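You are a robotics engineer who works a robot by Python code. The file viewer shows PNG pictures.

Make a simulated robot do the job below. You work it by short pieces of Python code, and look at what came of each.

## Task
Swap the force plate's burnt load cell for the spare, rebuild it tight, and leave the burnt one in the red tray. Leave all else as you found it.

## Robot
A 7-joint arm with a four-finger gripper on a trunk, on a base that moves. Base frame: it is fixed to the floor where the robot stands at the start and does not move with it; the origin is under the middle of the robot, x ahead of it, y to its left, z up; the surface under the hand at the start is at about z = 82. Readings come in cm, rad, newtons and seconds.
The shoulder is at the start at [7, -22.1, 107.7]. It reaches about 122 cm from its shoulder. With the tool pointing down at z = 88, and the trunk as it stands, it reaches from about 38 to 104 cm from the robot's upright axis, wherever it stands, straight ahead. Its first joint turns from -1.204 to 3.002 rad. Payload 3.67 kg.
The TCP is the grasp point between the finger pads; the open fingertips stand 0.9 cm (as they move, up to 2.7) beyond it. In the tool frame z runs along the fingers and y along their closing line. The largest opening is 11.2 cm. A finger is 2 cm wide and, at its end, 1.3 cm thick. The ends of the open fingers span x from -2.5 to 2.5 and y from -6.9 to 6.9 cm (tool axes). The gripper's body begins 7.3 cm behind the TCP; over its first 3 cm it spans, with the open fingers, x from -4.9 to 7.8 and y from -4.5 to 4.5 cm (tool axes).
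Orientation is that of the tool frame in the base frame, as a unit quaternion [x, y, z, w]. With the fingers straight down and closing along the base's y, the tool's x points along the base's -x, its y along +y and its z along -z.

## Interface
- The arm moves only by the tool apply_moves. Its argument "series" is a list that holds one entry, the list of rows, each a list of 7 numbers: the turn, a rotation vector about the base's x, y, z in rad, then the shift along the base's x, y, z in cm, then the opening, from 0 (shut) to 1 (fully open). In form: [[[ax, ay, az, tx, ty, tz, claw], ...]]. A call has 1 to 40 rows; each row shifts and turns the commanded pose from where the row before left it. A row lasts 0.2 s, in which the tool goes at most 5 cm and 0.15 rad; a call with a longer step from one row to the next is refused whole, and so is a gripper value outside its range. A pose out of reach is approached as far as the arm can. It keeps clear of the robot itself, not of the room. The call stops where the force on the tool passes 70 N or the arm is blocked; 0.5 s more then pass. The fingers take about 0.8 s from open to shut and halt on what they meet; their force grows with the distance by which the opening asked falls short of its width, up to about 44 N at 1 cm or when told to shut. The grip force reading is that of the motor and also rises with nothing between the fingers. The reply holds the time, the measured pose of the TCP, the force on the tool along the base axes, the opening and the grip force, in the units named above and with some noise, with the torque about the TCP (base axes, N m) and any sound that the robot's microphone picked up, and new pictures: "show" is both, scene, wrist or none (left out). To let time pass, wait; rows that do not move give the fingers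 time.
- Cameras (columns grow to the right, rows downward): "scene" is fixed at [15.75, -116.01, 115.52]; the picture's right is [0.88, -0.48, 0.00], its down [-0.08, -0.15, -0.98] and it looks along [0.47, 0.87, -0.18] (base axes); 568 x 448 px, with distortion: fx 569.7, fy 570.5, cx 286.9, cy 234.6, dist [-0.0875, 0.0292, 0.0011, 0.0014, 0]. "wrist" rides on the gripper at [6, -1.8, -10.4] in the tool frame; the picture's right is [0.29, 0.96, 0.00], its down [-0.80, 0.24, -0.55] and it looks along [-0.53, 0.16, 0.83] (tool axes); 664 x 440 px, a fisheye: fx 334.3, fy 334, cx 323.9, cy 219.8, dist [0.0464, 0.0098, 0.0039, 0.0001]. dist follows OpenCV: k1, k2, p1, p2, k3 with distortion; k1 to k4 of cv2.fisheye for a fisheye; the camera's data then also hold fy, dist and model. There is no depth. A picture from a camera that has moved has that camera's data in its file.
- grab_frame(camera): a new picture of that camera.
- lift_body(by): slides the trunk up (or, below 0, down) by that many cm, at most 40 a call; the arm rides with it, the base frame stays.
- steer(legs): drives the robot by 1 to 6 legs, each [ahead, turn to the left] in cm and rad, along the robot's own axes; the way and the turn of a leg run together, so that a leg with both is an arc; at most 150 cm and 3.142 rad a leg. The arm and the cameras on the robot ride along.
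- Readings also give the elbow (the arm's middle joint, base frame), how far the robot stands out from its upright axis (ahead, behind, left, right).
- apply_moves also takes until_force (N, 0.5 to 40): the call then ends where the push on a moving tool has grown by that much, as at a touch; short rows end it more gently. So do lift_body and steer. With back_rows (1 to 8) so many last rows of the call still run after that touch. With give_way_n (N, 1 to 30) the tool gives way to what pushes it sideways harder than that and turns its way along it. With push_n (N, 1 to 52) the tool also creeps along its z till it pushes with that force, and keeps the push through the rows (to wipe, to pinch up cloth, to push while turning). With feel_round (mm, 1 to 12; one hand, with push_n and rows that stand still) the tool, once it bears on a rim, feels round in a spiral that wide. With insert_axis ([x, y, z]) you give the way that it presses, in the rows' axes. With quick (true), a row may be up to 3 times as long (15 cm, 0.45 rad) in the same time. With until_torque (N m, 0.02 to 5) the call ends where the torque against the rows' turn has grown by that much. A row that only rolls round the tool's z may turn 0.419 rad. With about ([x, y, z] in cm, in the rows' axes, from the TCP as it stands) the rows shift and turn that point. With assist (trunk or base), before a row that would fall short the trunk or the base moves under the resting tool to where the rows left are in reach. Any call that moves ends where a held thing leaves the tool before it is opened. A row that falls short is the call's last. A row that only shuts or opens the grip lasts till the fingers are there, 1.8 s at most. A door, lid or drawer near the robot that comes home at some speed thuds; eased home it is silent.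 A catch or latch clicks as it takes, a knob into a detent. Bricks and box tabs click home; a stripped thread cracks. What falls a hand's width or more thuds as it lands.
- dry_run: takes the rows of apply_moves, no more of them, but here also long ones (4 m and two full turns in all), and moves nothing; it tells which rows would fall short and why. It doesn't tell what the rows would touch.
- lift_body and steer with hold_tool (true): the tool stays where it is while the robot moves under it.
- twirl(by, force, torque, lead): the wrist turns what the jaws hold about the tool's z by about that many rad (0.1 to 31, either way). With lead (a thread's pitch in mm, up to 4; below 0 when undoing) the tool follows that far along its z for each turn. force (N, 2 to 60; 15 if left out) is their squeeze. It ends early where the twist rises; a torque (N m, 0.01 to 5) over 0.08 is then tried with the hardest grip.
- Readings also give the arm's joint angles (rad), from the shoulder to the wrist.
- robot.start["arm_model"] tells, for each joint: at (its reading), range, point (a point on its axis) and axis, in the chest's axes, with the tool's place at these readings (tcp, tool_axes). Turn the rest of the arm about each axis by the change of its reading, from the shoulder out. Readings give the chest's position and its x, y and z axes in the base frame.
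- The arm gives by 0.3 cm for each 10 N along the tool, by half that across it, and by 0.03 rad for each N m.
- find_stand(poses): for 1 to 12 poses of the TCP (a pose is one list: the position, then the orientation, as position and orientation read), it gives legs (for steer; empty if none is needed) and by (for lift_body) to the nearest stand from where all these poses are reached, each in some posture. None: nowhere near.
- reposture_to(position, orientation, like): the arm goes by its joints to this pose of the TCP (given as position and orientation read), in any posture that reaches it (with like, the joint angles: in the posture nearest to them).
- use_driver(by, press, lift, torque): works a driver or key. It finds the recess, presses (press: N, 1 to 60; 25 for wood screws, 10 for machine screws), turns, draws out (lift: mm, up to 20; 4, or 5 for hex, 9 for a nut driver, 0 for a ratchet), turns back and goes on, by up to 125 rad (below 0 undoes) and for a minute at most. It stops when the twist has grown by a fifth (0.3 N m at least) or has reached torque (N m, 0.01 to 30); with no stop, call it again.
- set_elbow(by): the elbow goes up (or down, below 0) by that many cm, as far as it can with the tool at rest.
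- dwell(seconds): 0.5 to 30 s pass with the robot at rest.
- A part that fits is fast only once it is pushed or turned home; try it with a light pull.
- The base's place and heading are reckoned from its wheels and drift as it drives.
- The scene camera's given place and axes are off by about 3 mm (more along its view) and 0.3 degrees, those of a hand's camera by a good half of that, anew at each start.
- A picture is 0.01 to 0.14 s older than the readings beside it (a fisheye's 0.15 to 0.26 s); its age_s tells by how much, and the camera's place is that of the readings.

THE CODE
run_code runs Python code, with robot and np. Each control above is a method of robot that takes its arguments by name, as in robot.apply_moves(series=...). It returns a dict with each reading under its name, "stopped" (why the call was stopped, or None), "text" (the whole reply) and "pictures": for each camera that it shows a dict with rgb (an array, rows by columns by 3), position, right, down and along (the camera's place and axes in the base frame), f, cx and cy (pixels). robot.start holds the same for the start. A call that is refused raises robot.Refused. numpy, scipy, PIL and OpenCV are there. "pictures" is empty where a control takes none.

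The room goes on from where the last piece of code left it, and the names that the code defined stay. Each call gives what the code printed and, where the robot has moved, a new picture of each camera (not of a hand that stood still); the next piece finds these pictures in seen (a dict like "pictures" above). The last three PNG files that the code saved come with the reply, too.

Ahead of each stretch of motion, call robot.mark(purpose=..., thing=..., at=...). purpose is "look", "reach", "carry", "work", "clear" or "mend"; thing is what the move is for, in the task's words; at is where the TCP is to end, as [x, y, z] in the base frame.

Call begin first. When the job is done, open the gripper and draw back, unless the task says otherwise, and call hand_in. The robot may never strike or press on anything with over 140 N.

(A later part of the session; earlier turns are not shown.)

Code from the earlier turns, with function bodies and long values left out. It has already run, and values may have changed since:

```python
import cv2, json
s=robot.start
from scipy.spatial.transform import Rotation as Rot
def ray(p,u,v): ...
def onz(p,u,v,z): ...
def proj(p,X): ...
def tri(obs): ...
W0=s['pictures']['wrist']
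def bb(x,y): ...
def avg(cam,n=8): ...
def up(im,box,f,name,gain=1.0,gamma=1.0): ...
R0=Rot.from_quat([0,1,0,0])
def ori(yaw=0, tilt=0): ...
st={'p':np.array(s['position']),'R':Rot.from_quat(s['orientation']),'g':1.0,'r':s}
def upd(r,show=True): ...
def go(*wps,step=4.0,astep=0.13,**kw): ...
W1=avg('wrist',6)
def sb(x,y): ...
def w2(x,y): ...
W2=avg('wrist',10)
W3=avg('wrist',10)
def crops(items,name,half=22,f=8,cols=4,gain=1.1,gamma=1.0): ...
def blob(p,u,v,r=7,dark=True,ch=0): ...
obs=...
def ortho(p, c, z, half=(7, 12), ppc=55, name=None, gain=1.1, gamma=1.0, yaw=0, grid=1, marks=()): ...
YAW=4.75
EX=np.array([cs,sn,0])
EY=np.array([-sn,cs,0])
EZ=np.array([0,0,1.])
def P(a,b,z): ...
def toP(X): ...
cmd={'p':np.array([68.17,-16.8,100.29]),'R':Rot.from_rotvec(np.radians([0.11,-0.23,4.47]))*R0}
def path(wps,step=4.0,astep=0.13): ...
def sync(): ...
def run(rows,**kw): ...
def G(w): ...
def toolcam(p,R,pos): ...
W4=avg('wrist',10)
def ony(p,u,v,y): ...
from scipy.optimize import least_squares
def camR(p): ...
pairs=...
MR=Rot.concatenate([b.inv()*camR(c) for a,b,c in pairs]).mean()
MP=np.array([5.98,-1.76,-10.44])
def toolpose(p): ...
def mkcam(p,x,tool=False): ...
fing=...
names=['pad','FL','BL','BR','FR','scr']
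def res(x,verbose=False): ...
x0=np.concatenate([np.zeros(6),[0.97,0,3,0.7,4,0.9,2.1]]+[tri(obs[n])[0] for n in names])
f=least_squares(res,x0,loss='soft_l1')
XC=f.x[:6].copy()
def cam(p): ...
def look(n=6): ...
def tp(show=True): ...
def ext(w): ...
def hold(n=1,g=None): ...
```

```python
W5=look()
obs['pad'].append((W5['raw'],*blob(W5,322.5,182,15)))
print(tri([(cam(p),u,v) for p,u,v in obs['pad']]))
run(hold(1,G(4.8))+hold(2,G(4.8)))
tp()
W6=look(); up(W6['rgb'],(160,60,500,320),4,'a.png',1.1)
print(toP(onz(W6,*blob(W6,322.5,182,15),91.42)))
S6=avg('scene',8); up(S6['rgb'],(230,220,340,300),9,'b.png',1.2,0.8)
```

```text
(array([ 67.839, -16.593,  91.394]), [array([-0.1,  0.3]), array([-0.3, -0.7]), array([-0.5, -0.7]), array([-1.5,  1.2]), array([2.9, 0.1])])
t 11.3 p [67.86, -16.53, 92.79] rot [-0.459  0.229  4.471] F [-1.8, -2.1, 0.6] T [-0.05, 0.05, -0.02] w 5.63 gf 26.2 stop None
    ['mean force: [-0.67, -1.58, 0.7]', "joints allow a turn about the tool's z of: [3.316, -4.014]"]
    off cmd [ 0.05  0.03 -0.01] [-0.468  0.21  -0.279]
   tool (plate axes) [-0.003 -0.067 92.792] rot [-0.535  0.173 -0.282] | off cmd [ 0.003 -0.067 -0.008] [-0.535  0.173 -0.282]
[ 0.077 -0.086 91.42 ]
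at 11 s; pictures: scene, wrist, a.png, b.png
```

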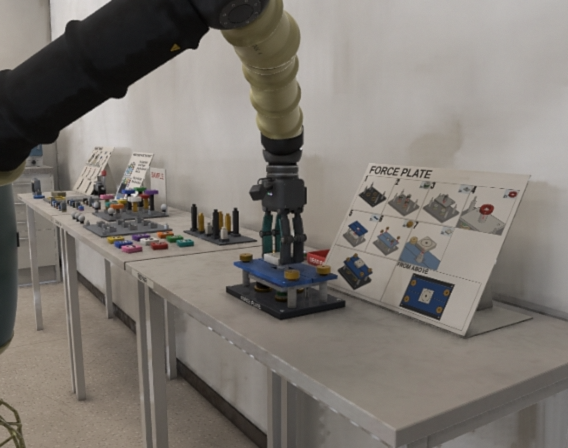

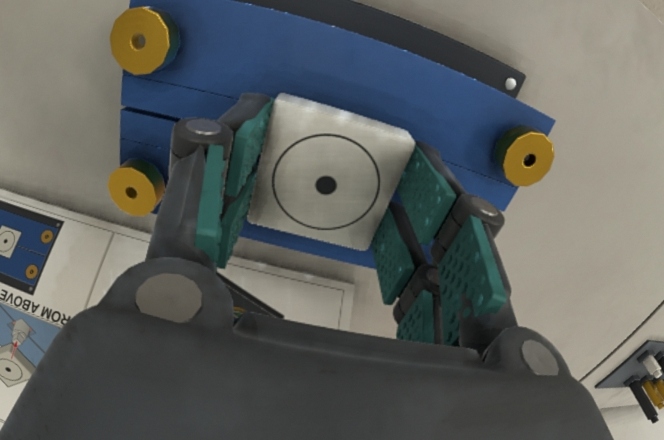

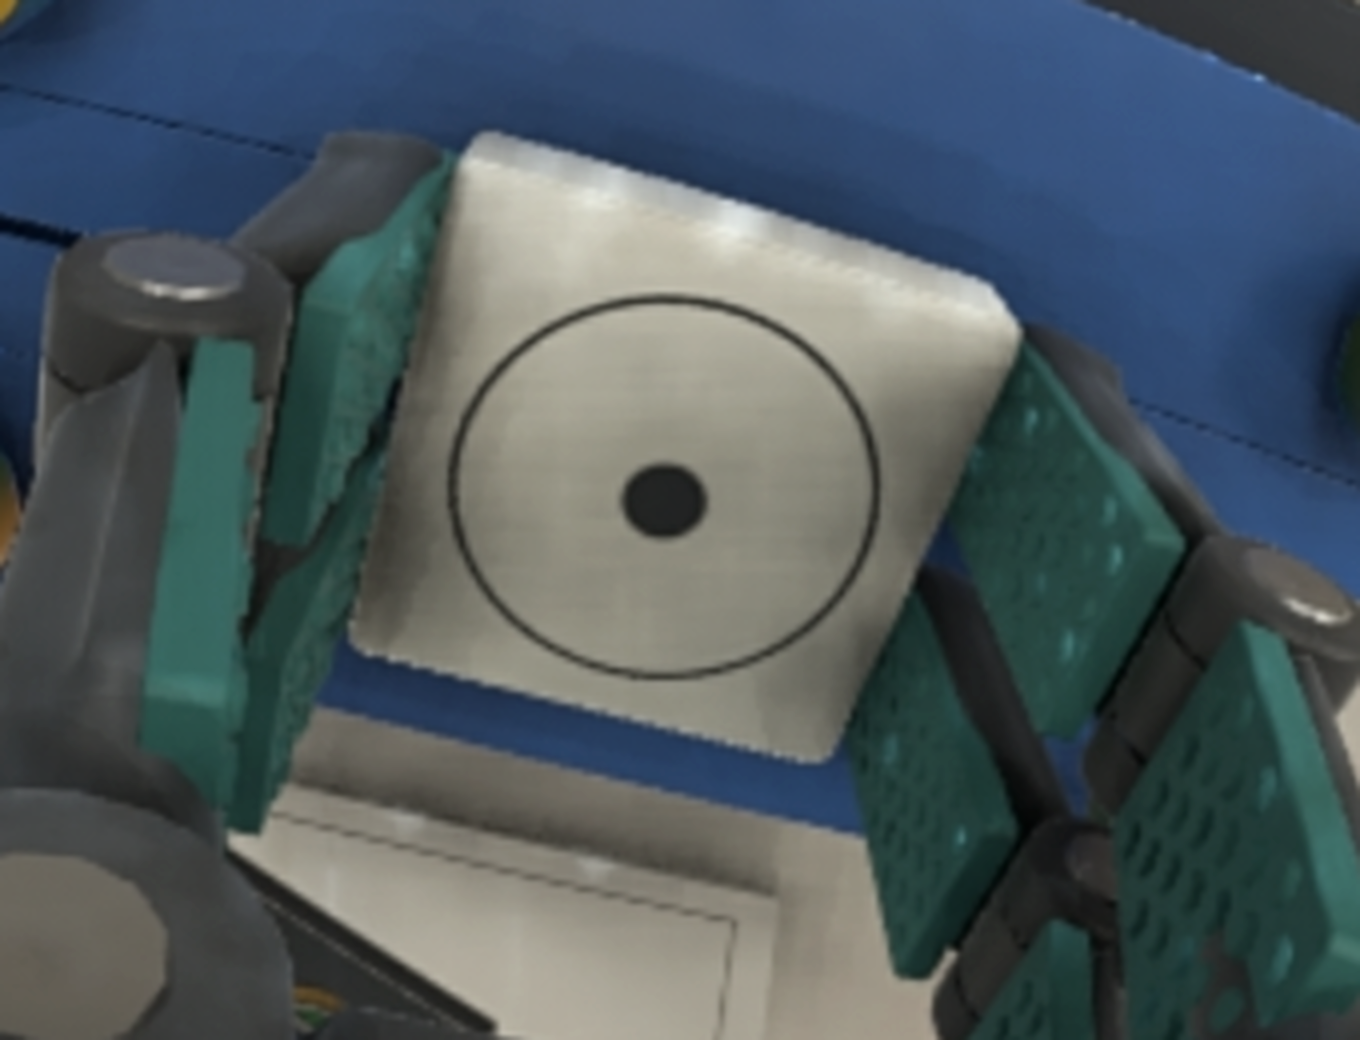

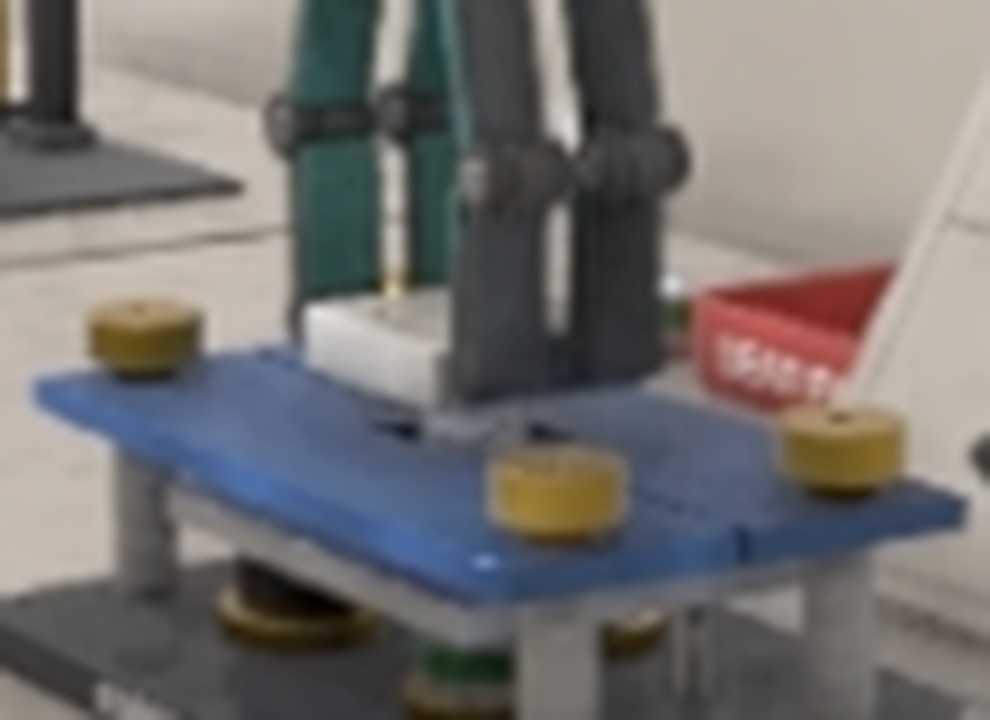

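```python
rec={}
rec['pad_seat']=dict(cmd=cmd['p'].copy(),tool=tp(False),pic=W6)
robot.mark(purpose='carry',thing='force plate pad',at=list(P(0,0,96)))
go((P(0,0,94.3),None,None,0.3),(P(0,0,96),None,None,0.6),until_force=20)
tp()
W7=look(); up(W7['rgb'],(160,60,500,320),4,'a.png',1.1)
S7=avg('scene',8); up(S7['rgb'],(230,220,340,300),9,'b.png',1.2,0.8)
```

```text
t 13.4 p [67.82, -16.57, 96.03] rot [-0.344  0.115  4.471] F [0.3, -0.2, -0.4] T [0.01, 0.01, 0.0] w 5.63 gf 26.2 stop None
    ["joints allow a turn about the tool's z of: [3.316, -4.014]", 'heard: pop']
    off cmd [ 0.01 -0.01  0.03] [-0.348  0.1   -0.279]
   tool (plate axes) [ 0.029 -0.01  95.857] rot [-0.396  0.072 -0.237] | off cmd [ 0.03  -0.007 -0.143] [-0.396  0.072 -0.237]
at 13 s; pictures: scene, wrist, a.png, b.png
```

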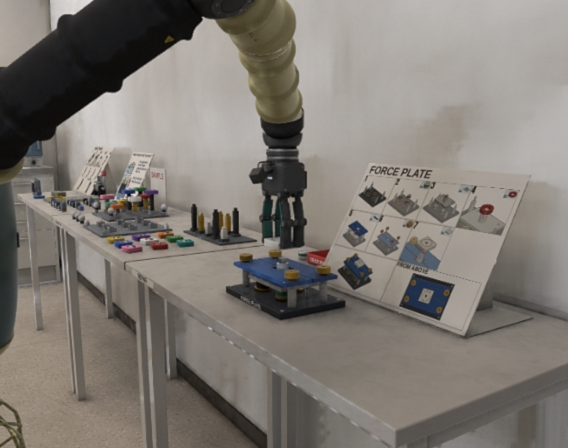

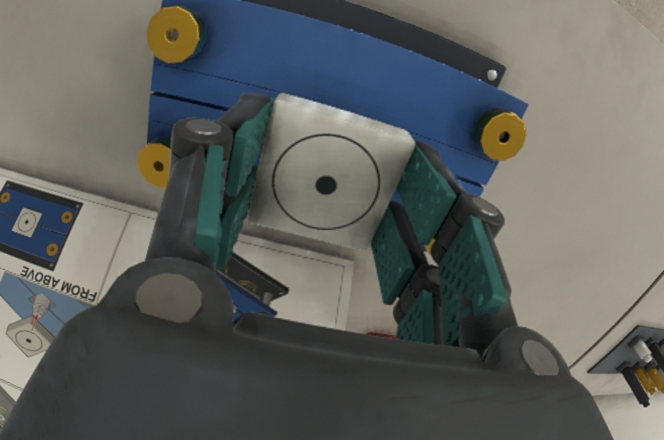

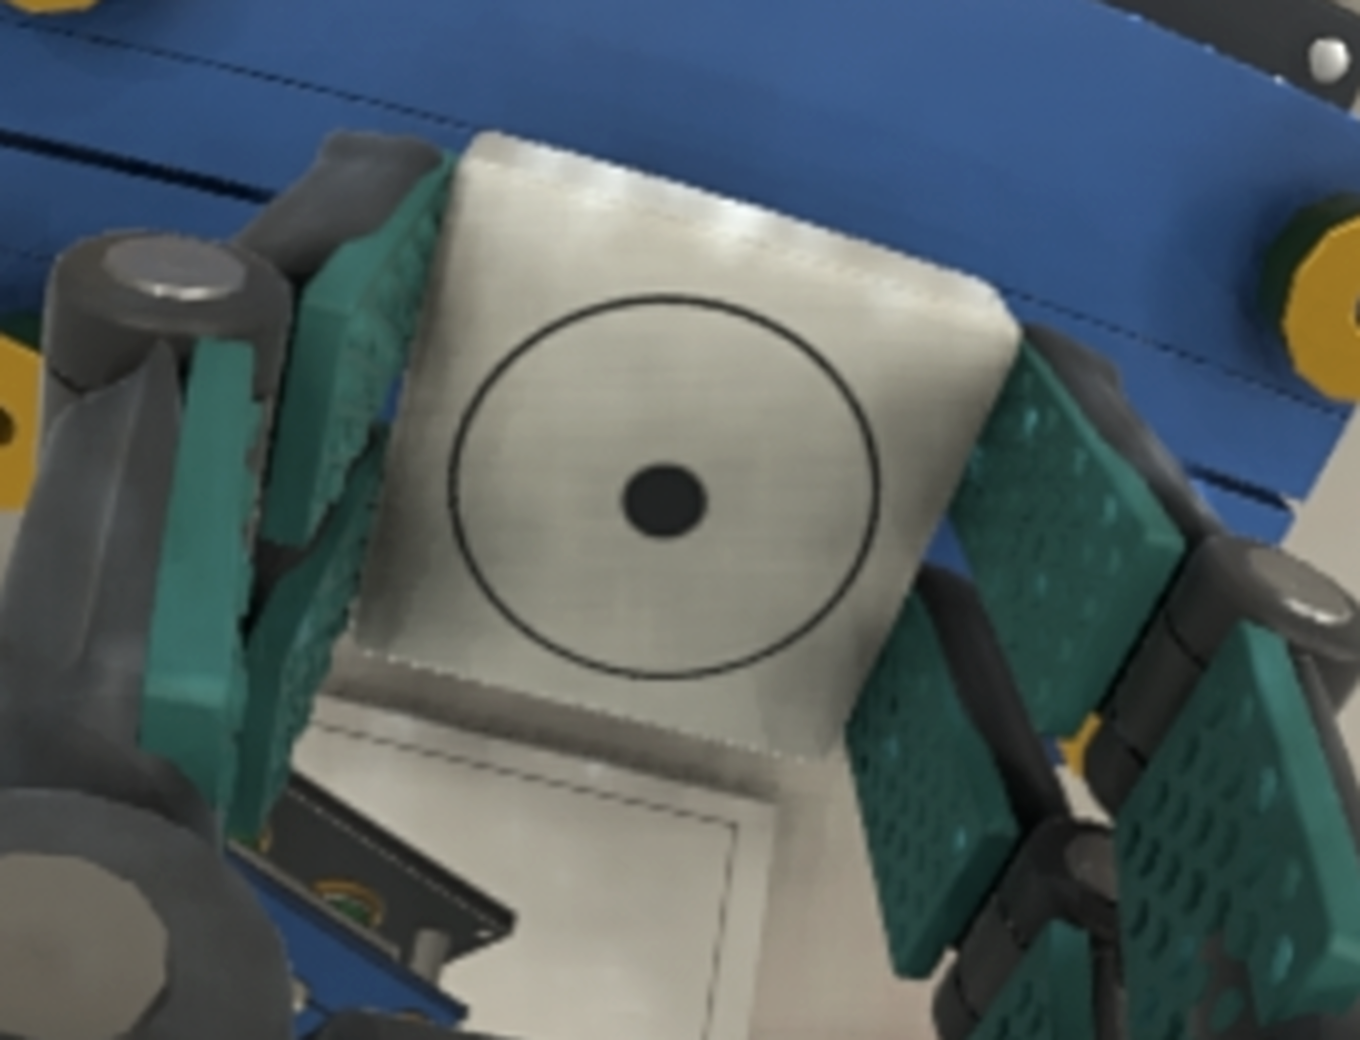

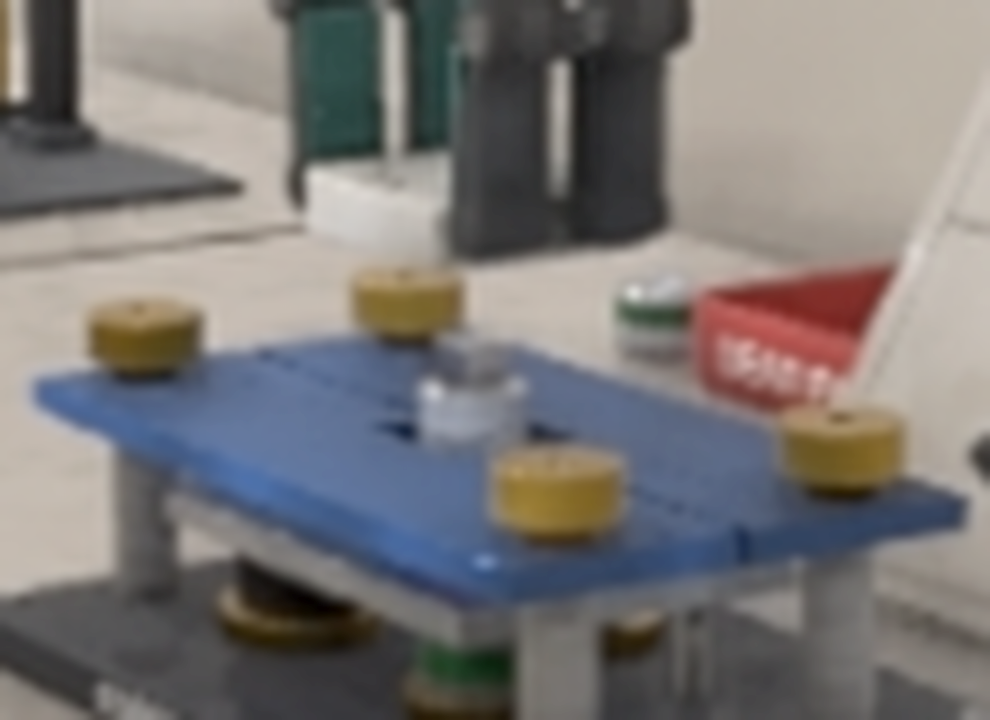

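```python
from scipy.spatial.transform import Slerp
def flow(pts,R=None,g=None,vmax=4.0,acc=1.3,rad=3.0,span=(0.1,0.9),gspan=None,amax=0.14,v0=0.0,v1=0.0):
    # rounded polyline from the commanded pose, eased at both ends; turn and opening on the way
    Q=[cmd['p'].copy()]+[np.array(p,float) for p in pts]
    D=[Q[0]]
    for i in range(1,len(Q)-1):
        a,b=Q[i-1]-Q[i],Q[i+1]-Q[i]; la,lb=np.linalg.norm(a),np.linalg.norm(b)
        ra=min(rad,la*(0.5 if i>1 else 0.7)); rb=min(rad,lb*(0.5 if i<len(Q)-2 else 0.7))
        A,B=Q[i]+a/la*ra,Q[i]+b/lb*rb
        for t in np.linspace(0,1,12): D.append((1-t)**2*A+2*t*(1-t)*Q[i]+t*t*B)
    D.append(Q[-1]); D=np.array(D); sl=np.concatenate([[0],np.cumsum(np.linalg.norm(np.diff(D,axis=0),axis=1))]); L=sl[-1]
    Ra=cmd['R']; Rb=Ra if R is None else R; rv=(Rb*Ra.inv()).as_rotvec(); ang=np.linalg.norm(rv)
    ss=np.linspace(0,L,600); v=np.minimum(vmax,np.minimum(np.sqrt(v0**2+2*acc*ss+0.05),np.sqrt(v1**2+2*acc*(L-ss)+0.05)))
    if ang>1e-6:
        m=(ss>=span[0]*L-1)&(ss<=span[1]*L+1); v[m]=np.minimum(v[m],amax*(span[1]-span[0])*L/ang)
    tt=np.concatenate([[0],np.cumsum(np.diff(ss)/(0.5*(v[1:]+v[:-1])))]); n=int(np.ceil(tt[-1]))
    sk=np.interp(np.linspace(0,tt[-1],n+1),tt,ss); X=np.stack([np.interp(sk,sl,D[:,i]) for i in range(3)],1)
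    fr=np.clip((sk/L-span[0])/(span[1]-span[0]),0,1); gs=gspan or span; fg=np.clip((sk/L-gs[0])/(gs[1]-gs[0]),0,1)
    g0=st['g']; g1=g0 if g is None else g
    return [[float(x) for x in [*(rv*(fr[i+1]-fr[i])),*(X[i+1]-X[i]),np.clip(g0+(g1-g0)*fg[i+1],0,1)]] for i in range(n)]
def down(dz,step=0.25,f=4,**kw):
    n=int(np.ceil(dz/step)); return run([[0,0,0,0,0,-dz/n,float(st['g'])]]*n,until_force=f,**kw)
robot.mark(purpose='carry',thing='force plate pad',at=list(P(11.5,18,84.7)))
run(flow([P(11.5,18,96),P(11.5,18,85.6)],rad=5))
tp()
down(1.3,f=3); tp();
```

```text
t 16.0 p [77.73, 2.33, 85.46] rot [-0.344  0.229  4.471] F [-0.5, -0.1, 0.0] T [-0.01, -0.01, 0.01] w 5.63 gf 26.2 stop None
    ["joints allow a turn about the tool's z of: [2.793, -4.014]"]
    off cmd [-0.05 -0.   -0.14] [-0.353  0.215 -0.279]
   tool (plate axes) [11.362 17.924 85.544] rot [-0.351  0.125 -0.216] | off cmd [-0.131 -0.087 -0.056] [-0.351  0.125 -0.216]
t 17.4 p [77.74, 2.4, 84.91] rot [-0.344  0.115  4.471] F [0.4, 0.5, 1.0] T [0.06, -0.01, 0.01] w 5.63 gf 26.6 stop stopped in row 5: the force on the tool changed by as much as was asked; the commanded pose now lies on the row's line, as far along as the tool got
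    ["joints allow a turn about the tool's z of: [2.793, -4.014]", "stopped in row 5: the force on the tool changed by as much as was asked; the commanded pose now lies on the row's line, as far along as the tool got"]
   tool (plate axes) [11.555 18.167 84.964] rot [-0.438 -0.005 -0.174] | off cmd [0.081 0.102 0.054] [-0.09  -0.105  0.105]
at 17 s; pictures: scene, wrist
```

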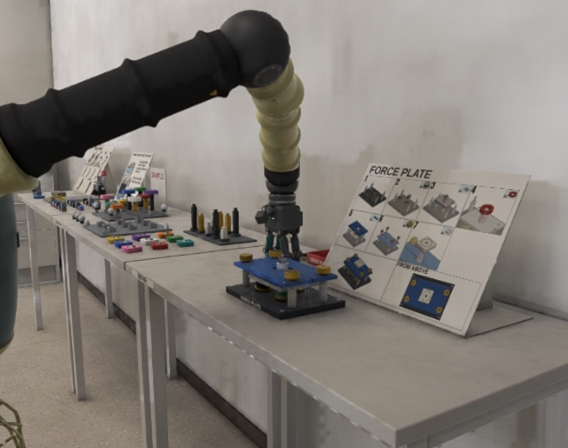

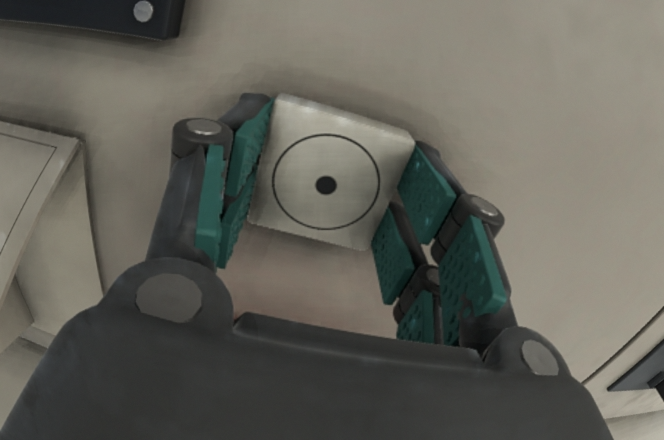

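```python
rec['pad_table']=dict(cmd=cmd['p'].copy(),tool=tp(False))
C=np.array([67.80,-16.55])
def aim(yaw=0): return ori(YAW+yaw)
robot.mark(purpose='clear',thing='force plate pad',at=list(P(11.5,18,90)))
run(hold(1,G(6.8)))
W8=look()
robot.mark(purpose='reach',thing='back left thumb nut',at=list(P(3.6,8.8,91.8)))
run(flow([P(11.5,18,96.5),P(3.6,8.8,96.5),P(3.6,8.8,93.6)],R=aim(),g=G(4.0),span=(0.3,0.9),rad=4))
tp()
W9=look(); up(W9['rgb'],(0,0,664,440),2,'a.png',1.1)
print('pad on table',toP(onz(W8,*blob(W8,325,184,15),W8['tp'][2]-1.37)))
```

```text
t 18.0 p [77.88, 2.42, 84.91] rot [-0.344  0.115  4.471] F [-0.3, 0.6, 0.1] T [-0.01, -0.03, -0.01] w 6.76 gf 0.2 stop None
    ['mean force: [-0.07, -0.16, 0.28]', "joints allow a turn about the tool's z of: [2.793, -4.014]"]
    off cmd [0.14 0.02 0.  ] [ 0. -0.  0.]
t 20.2 p [70.71, -7.42, 93.7] rot [ 0.    -0.115  5.158] F [-0.2, 0.5, -0.4] T [0.04, 0.03, 0.01] w 4.04 gf 0.0 stop None
    ["joints allow a turn about the tool's z of: [2.967, -4.014]"]
    off cmd [0.051 0.062 0.1  ] [ 0.005 -0.114  0.408]
   tool (plate axes) [ 3.737  8.782 93.701] rot [-0.102 -0.049  0.4  ] | off cmd [ 0.138 -0.007  0.101] [-0.102 -0.049  0.4  ]
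pad on table [11.637 18.053 83.504]
at 20 s; pictures: scene, wrist, a.png
```

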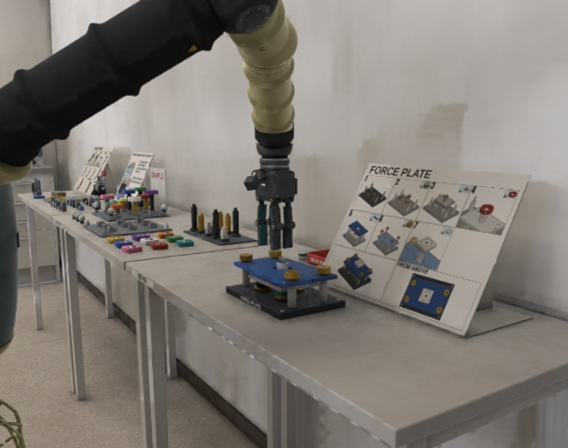

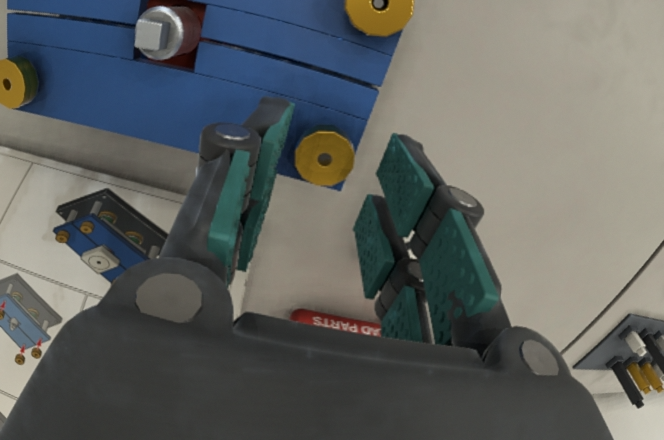

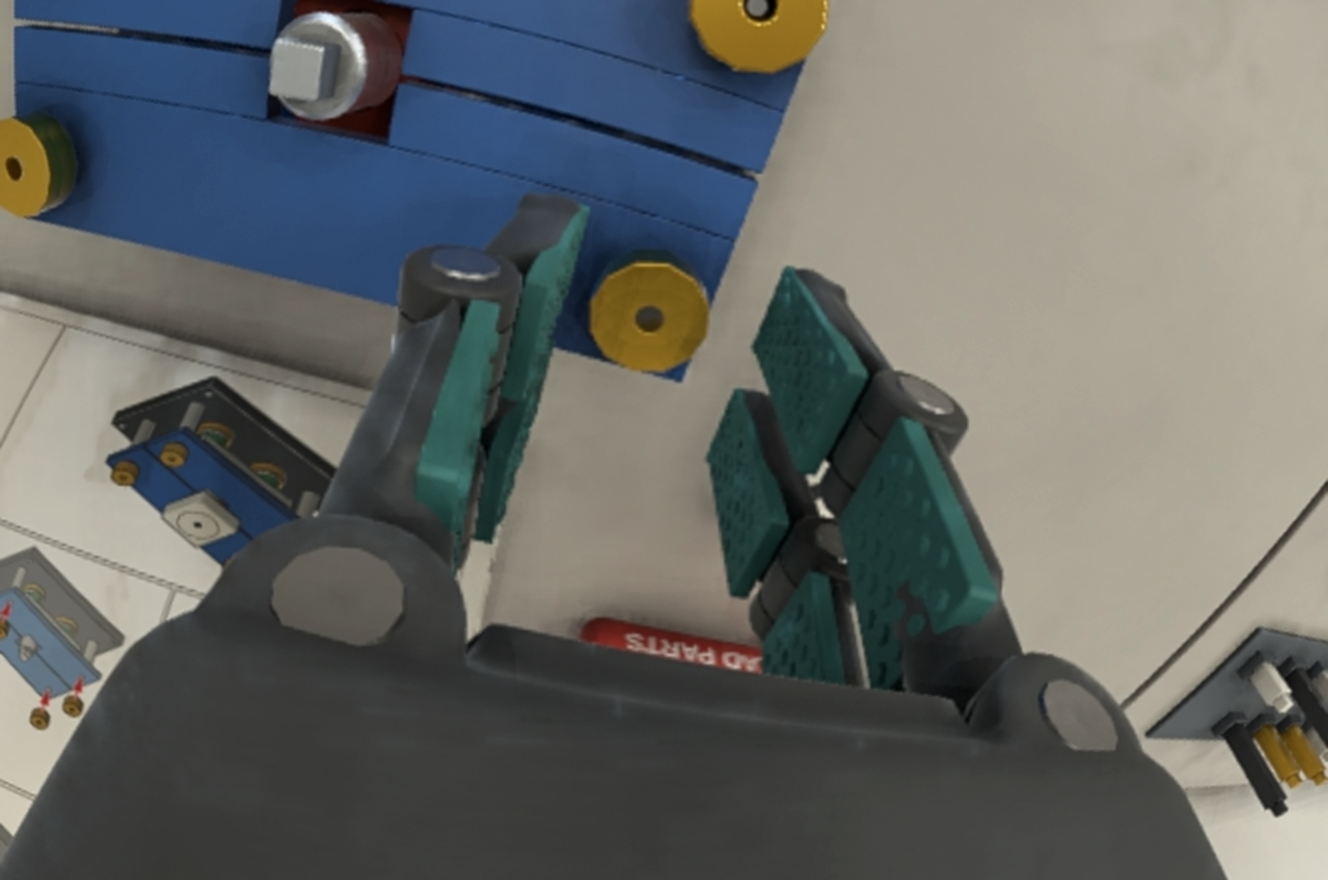

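```python
def sync():
    a,R=tp(False); cmd['p']=a; cmd['R']=R
def nutfit(p,c,z,show=None):
    # fit a 12-gon to the edge of the nut's top; c = guess (base frame)
    c=np.array(c[:2],float)
    for it in range(2):
        th=np.radians(np.arange(0,360,3.)); rr=np.arange(0.9,1.75,0.01)
        X=np.stack([c[0]+np.outer(np.cos(th),rr),c[1]+np.outer(np.sin(th),rr),np.full((len(th),len(rr)),z)],-1)
        q=proj(p,X.reshape(-1,3)).reshape(len(th),len(rr),2).astype(np.float32)
        im=cv2.remap(p['rgb'].astype(np.float32),q[...,0],q[...,1],cv2.INTER_LINEAR)
        y=im[...,0]-im[...,2]; ref=np.median(y[:,:10]); pts=[]
        for i in range(len(th)):
            if y[i,:8].mean()<0.7*ref: continue
            lo=y[i,-8:].mean(); thr=0.5*(ref+max(min(lo,0.4*ref),-0.3*ref)); k=np.where(y[i]<thr)[0]
            if len(k) and 0<k[0]: pts.append(c+rr[k[0]]*np.array([np.cos(th[i]),np.sin(th[i])]))
        pts=np.array(pts); best=None
        def rs(x):
            d=pts-x[:2]; an=(np.arctan2(d[:,1],d[:,0])-x[3]+np.pi/12)%(np.pi/6)-np.pi/12
            return np.hypot(*d.T)*np.cos(an)-x[2]
        for ph in np.radians([0,10,20]):
            ff=least_squares(rs,[*c,1.35,ph],loss='cauchy',f_scale=0.02)
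            if best is None or ff.cost<best.cost: best=ff
        c=best.x[:2]
    return np.array([*c,z]),best.x[2],(np.degrees(best.x[3])-YAW+15)%30-15,len(pts)
for W in (cam(W3),cam(W4),W5,W7,W9):
    for n,(a,b) in dict(BL=(3.6,8.8),FL=(-3.6,8.8),FR=(-3.6,-8.8),BR=(3.6,-8.8)).items():
        try:
            c,r_,ph,k=nutfit(W,P(a,b,0),90.3)
            if k>90: print(n,toP(c),round(r_,3),round(ph,1),k)
        except Exception as e: pass
    print()
ortho(W9,C,88.65,name='a.png',yaw=YAW,half=(7,12));
```

```text
BL [ 3.613  8.862 90.3  ] 1.374 -15.0 120
FL [-3.633  8.887 90.3  ] 1.383 14.7 120
FR [-3.568 -8.848 90.3  ] 1.361 -14.5 120

FL [-3.641  8.817 90.3  ] 1.365 14.6 120
FR [-3.718 -8.763 90.3  ] 1.361 14.6 120

FL [-3.549  8.666 90.3  ] 1.367 14.6 120
FR [-3.6   -8.924 90.3  ] 1.357 14.6 120
BR [ 3.566 -8.956 90.3  ] 1.35 14.7 115

FL [-3.597  8.923 90.3  ] 1.376 14.8 120
FR [-3.664 -8.804 90.3  ] 1.368 14.7 120

BL [ 3.568  8.625 90.3  ] 1.334 -15.0 120
at 20 s; pictures: a.png
```

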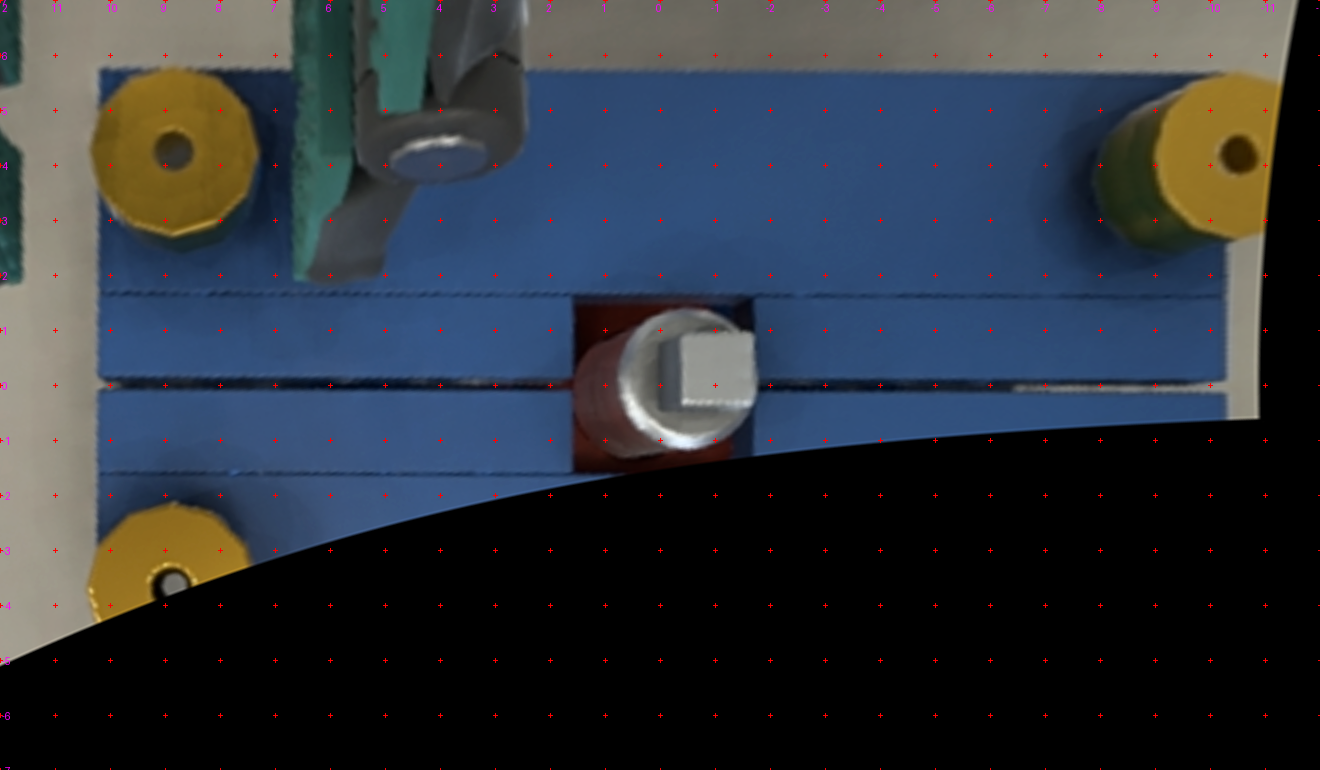

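```python
import re
def run(rows,**kw):
    p0,Ra=cmd['p'].copy(),cmd['R']
    r=robot.apply_moves(series=[rows],**kw); upd(r)
    m=re.search(r'row (\d+)',r['stopped'] or '')
    k=int(m.group(1)) if m else None
    use=rows if k is None else rows[:k-1]
    for w in use:
        cmd['p']=cmd['p']+np.array(w[3:6]); cmd['R']=Rot.from_rotvec(w[:3])*cmd['R']
    st['g']=rows[-1][6] if k is None else rows[k-1][6]
    if k is not None:
        w=rows[k-1]; d=np.array(w[3:6]); a=np.array(w[:3])
        if np.linalg.norm(d)>1e-3 and np.linalg.norm(d)>5*np.linalg.norm(a): fr=(st['p']-cmd['p'])@d/(d@d)
        elif np.linalg.norm(a)>1e-4: fr=(st['R']*cmd['R'].inv()).as_rotvec()@a/(a@a)
        else: fr=0
        cmd['p']=cmd['p']+fr*d; cmd['R']=Rot.from_rotvec(fr*a)*cmd['R']
    elif r['stopped']: sync()
    print('    plate axes',toP(st['p']),'off cmd',st['p']-cmd['p'],(st['R']*cmd['R'].inv()).as_rotvec(degrees=True))
    return r
def tcam(p): return mkcam(p.get('raw',p),XC,True)
def nut_in_tool(p,zguess):
    # centre and depth (from its known size) of a nut's top, in tool axes
    T=tcam(p); z=zguess; c=np.zeros(2)
    for _ in range(3):
        cc,r_,ph,k=nutfit(T,c,z); o=T['position']; X=o+(cc-o)*1.352/r_; c=X[:2]; z=X[2]
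    return X,(ph+YAW+15)%30-15,k
print(nut_in_tool(W9,3.5))
cmd['p']=cmd['p']+0.15*EX+0.14*EY+0.1*EZ; cmd['R']=Rot.from_rotvec(np.radians([0,-0.05,0.35]))*cmd['R']
robot.mark(purpose='reach',thing='back left thumb nut',at=list(P(3.6,8.8,91.8)))
run(flow([P(3.6,8.8,91.8)],R=aim(),g=G(3.6),vmax=1.2))
W10=look(); print(nut_in_tool(W10,1.5))
```

```text
(array([ 0.102, -0.127,  3.574]), np.float64(-14.14351388957843), 120)
t 21.3 p [70.65, -7.68, 91.8] rot [-0.115  0.     4.586] F [-0.5, -0.4, -0.7] T [-0.03, 0.02, -0.01] w 3.63 gf 0.1 stop None
    ["joints allow a turn about the tool's z of: [2.967, -4.014]"]
    plate axes [ 3.575  8.604 91.8  ] off cmd [-0.009 -0.198  0.   ] [-0.115 -0.005 -0.164]
(array([-0.032, -0.047,  1.331]), np.float64(-14.170331503494477), 120)
at 21 s; pictures: scene, wrist
```

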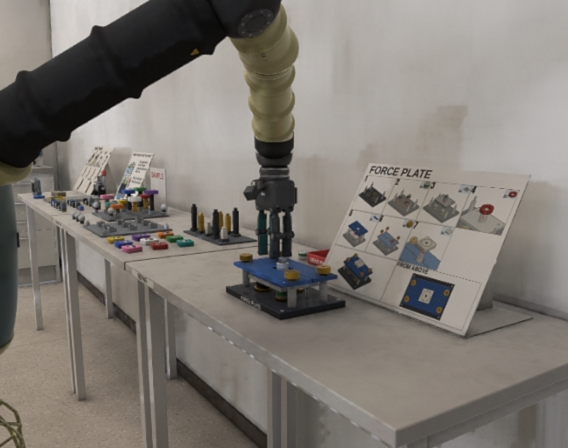

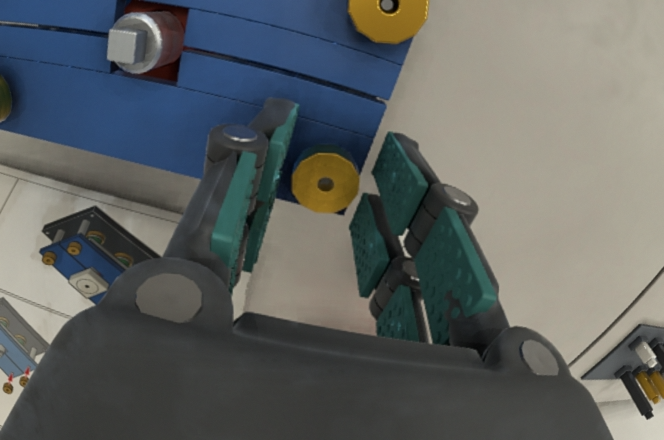

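```python
robot.mark(purpose='work',thing='back left thumb nut',at=list(P(3.6,8.8,91.8)))
run(hold(1,G(1.6)))
g=float(st['g'])
run([[0,0,0.02,0,0,0,g]]*3)
W11=look(3); print(nut_in_tool(W11,1.4))
run([[0,0,0.04,0,0,0,g]]*3)
W12=look(3); print(nut_in_tool(W12,1.4))
```

```text
t 21.8 p [70.64, -7.53, 91.79] rot [ 0.    -0.115  4.586] F [3.9, 0.5, -1.7] T [0.03, -0.07, -0.01] w 2.4 gf 32.6 stop None
    ['mean force: [1.92, 0.55, -0.37]', "joints allow a turn about the tool's z of: [2.967, -4.014]"]
    plate axes [ 3.577  8.754 91.79 ] off cmd [-0.019 -0.048 -0.01 ] [ 0.005 -0.115 -0.164]
t 22.7 p [70.64, -7.54, 91.79] rot [ 0.115 -0.229  7.91 ] F [4.0, 2.7, -0.4] T [-0.01, -0.06, -0.07] w 2.4 gf 26.3 stop None
    ["joints allow a turn about the tool's z of: [2.967, -4.014]"]
    plate axes [ 3.576  8.744 91.79 ] off cmd [-0.019 -0.058 -0.01 ] [ 0.131 -0.22  -0.278]
(array([ 0.039, -0.042,  1.326]), np.float64(-14.351163860328878), 120)
t 23.6 p [70.64, -7.54, 91.79] rot [-0.115 -0.345 14.705] F [4.5, 1.9, -0.4] T [-0.02, -0.03, -0.05] w 2.4 gf 26.8 stop None
    ["joints allow a turn about the tool's z of: [3.142, -3.84]"]
    plate axes [ 3.576  8.744 91.79 ] off cmd [-0.019 -0.058 -0.01 ] [-0.069 -0.356 -0.358]
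(array([ 0.071, -0.054,  1.275]), np.float64(13.953824492182662), 120)
at 24 s; pictures: scene, wrist
```

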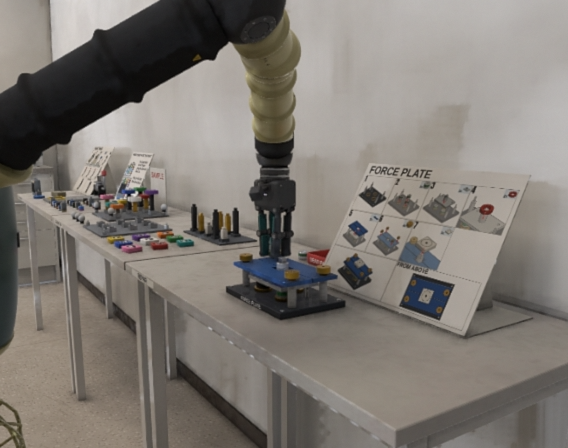

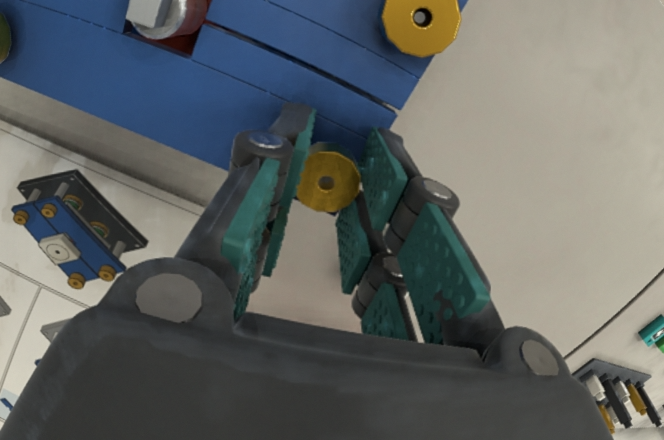

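```python
r=robot.twirl(by=-6.28,force=20,torque=0.5,lead=-1.5); upd(r); print(r['text'])
W13=look(4); print(nut_in_tool(W13,1.4)); print(toP(W13['tp']))
S13=avg('scene',8); up(S13['rgb'],(230,220,340,300),9,'b.png',1.2,0.8)
```

```text
t 45.5 p [70.81, -7.63, 91.95] rot [   0.167   -0.167 -165.053] F [0.7, -0.1, 0.6] T [-0.01, -0.01, 0.05] w 3.56 gf 0.0 stop None
    ['mean force: [-0.43, -0.07, -0.57]', 'fingers rolled: -6.283', 'strokes: 3']
t: 45.5
position: [70.81, -7.63, 91.95]
orientation: [0.991, 0.13, 0.001, 0.001]
contact_force: [0.7, -0.1, 0.6]
mean force: [-0.43, -0.07, -0.57]
ft_torque: [-0.01, -0.01, 0.05]
gripper_width: 3.56
gripper_force: 0.0
joint angles: [2.152, 0.524, 0.946, 1.859, -1.148, -1.173, -2.313]
elbow: [47.17, -45.7, 131.49]
trunk travel left (down, up): [-52.5, 31.5]
robot x, y, heading: [-0.11, 0.0, -0.002]
stands out: [78.8, 28.0, 30.0, 54.9]
chest position: [0.12, -0.15, 107.68]
chest axes: [[1.0, 0.0, -0.0002], [0.0, 1.0, 0.0004], [0.0002, -0.0004, 1.0]]
fingers rolled: -6.283
strokes: 3
(array([-0.045, -0.043,  1.572]), np.float64(-14.110090135045752), 93)
[ 3.762  8.735 91.921]
at 46 s; pictures: scene, wrist, b.png
```

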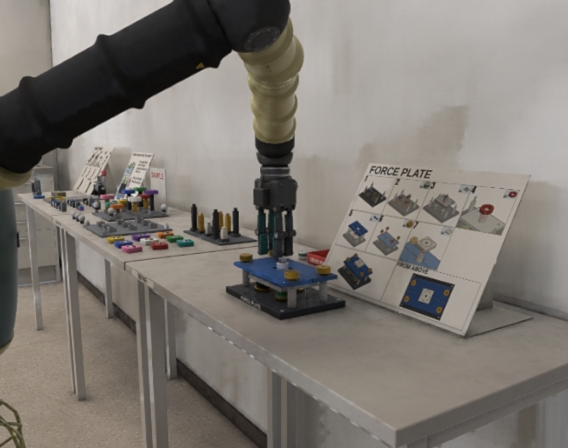

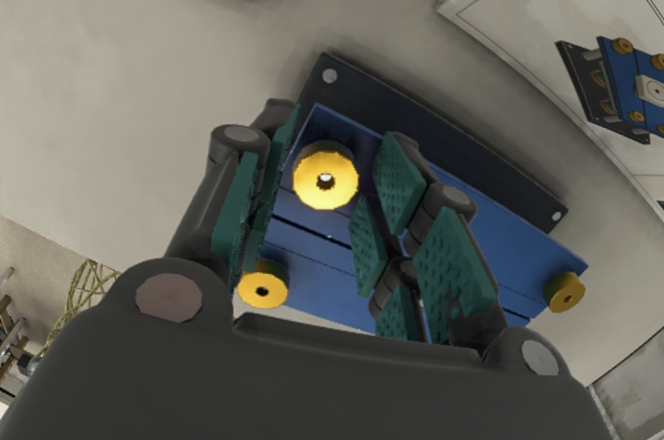

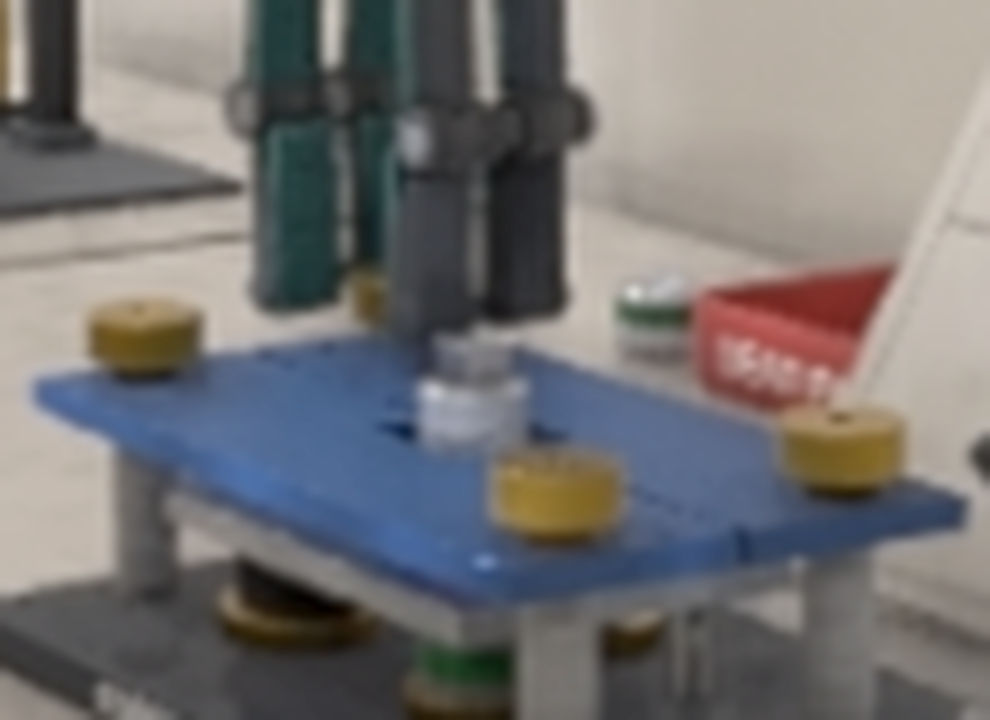

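```python
crops([(W10,325,182),(W12,325,182),(W13,325,182)],'a.png',half=48,f=5,cols=3,gain=0.9)
def nutfit(p,c,z,chan=None):
    c=np.array(c[:2],float)
    for it in range(2):
        th=np.radians(np.arange(0,360,3.)); rr=np.arange(0.9,1.75,0.01)
        X=np.stack([c[0]+np.outer(np.cos(th),rr),c[1]+np.outer(np.sin(th),rr),np.full((len(th),len(rr)),z)],-1)
        q=proj(p,X.reshape(-1,3)).reshape(len(th),len(rr),2).astype(np.float32)
        im=cv2.remap(p['rgb'].astype(np.float32),q[...,0],q[...,1],cv2.INTER_LINEAR)
        y=im[...,0] if chan=='r' else im[...,0]-im[...,2]; ref=np.median(y[:,:10]); pts=[]
        for i in range(len(th)):
            if y[i,:8].mean()<0.7*ref: continue
            lo=y[i,-8:].mean(); thr=0.5*(ref+max(min(lo,0.4*ref),-0.3*ref)); k=np.where(y[i]<thr)[0]
            if len(k) and 0<k[0]: pts.append(c+rr[k[0]]*np.array([np.cos(th[i]),np.sin(th[i])]))
        pts=np.array(pts); best=None
        def rs(x):
            d=pts-x[:2]; an=(np.arctan2(d[:,1],d[:,0])-x[3]+np.pi/12)%(np.pi/6)-np.pi/12
            return np.hypot(*d.T)*np.cos(an)-x[2]
        for ph in np.radians([0,10,20]):
            ff=least_squares(rs,[*c,1.35,ph],loss='cauchy',f_scale=0.02)
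            if best is None or ff.cost<best.cost: best=ff
        c=best.x[:2]
    return np.array([*c,z]),best.x[2],(np.degrees(best.x[3])-YAW+15)%30-15,len(pts)
for W in (W10,W12,W13): print(nutfit(tcam(W),(0,0),1.35,'r'))
a=np.concatenate([S7['rgb'][245:262,265:286],S13['rgb'][245:262,265:286]],1); up(a,(0,0,42,17),25,'b.png',1.2)
```

```text
(array([-0.041, -0.033,  1.35 ]), np.float64(1.36254707392537), np.float64(10.571935622011281), 84)
(array([ 0.047, -0.05 ,  1.35 ]), np.float64(1.3507143266764874), np.float64(11.89671661062943), 100)
(array([ 0.055, -0.07 ,  1.35 ]), np.float64(1.291667113259132), np.float64(10.890056473014532), 120)
at 46 s; pictures: a.png, b.png
```

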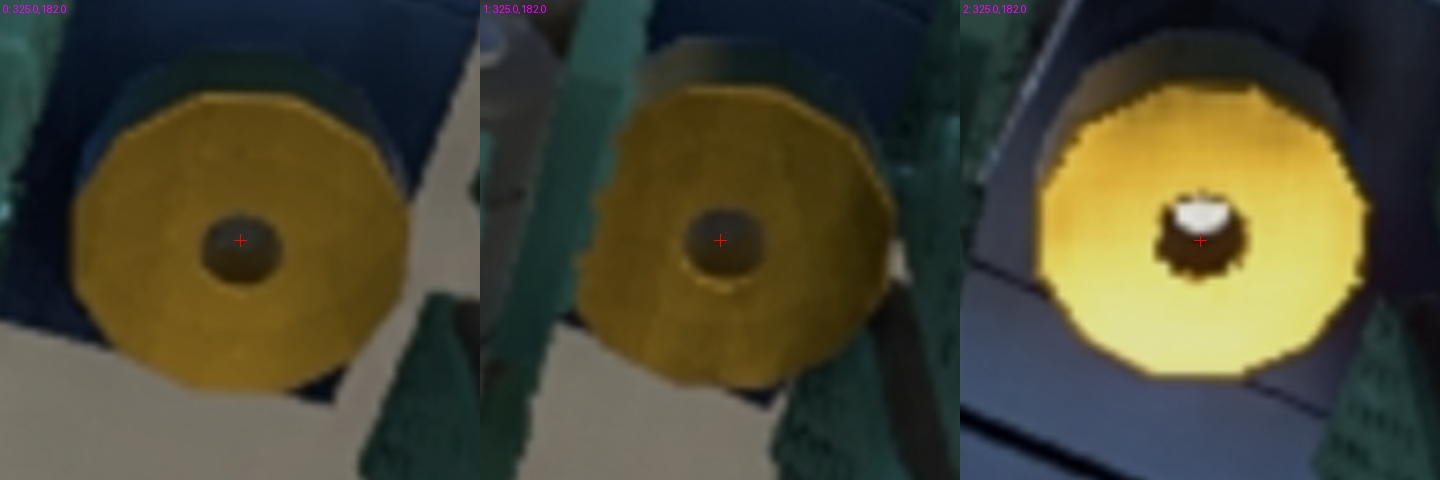

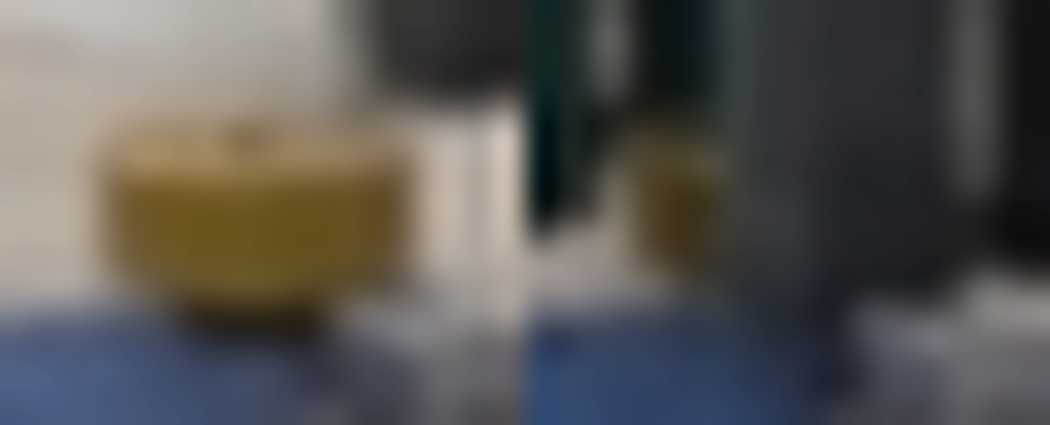

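```python
import datetime
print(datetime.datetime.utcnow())
r=robot.twirl(by=-31,force=20,torque=0.5,lead=-1.0); upd(r); print(r['stopped'])
W14=look(4); print(nut_in_tool(W14,1.4)); print(toP(W14['tp']))
S14=avg('scene',8); up(S14['rgb'],(230,220,340,300),9,'b.png',1.2,0.8)
crops([(W10,325,182),(W13,325,182),(W14,325,182)],'a.png',half=48,f=5,cols=3,gain=0.9)
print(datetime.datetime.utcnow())
```

```text
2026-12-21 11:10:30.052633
t 96.9 p [70.73, -7.55, 92.49] rot [   1.216   -0.152 -144.83 ] F [-0.2, -0.6, 0.4] T [0.02, 0.0, 0.02] w 2.4 gf 43.8 stop it has come off its thread and is still held
    ['fingers rolled: -12.915', 'strokes: 5', 'stopped: it has come off its thread and is still held']
it has come off its thread and is still held
(array([-0.339,  0.071,  2.081]), np.float64(13.570738502440676), 90)
[ 3.766  8.901 92.587]
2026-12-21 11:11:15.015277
at 97 s; pictures: scene, wrist, b.png, a.png
```

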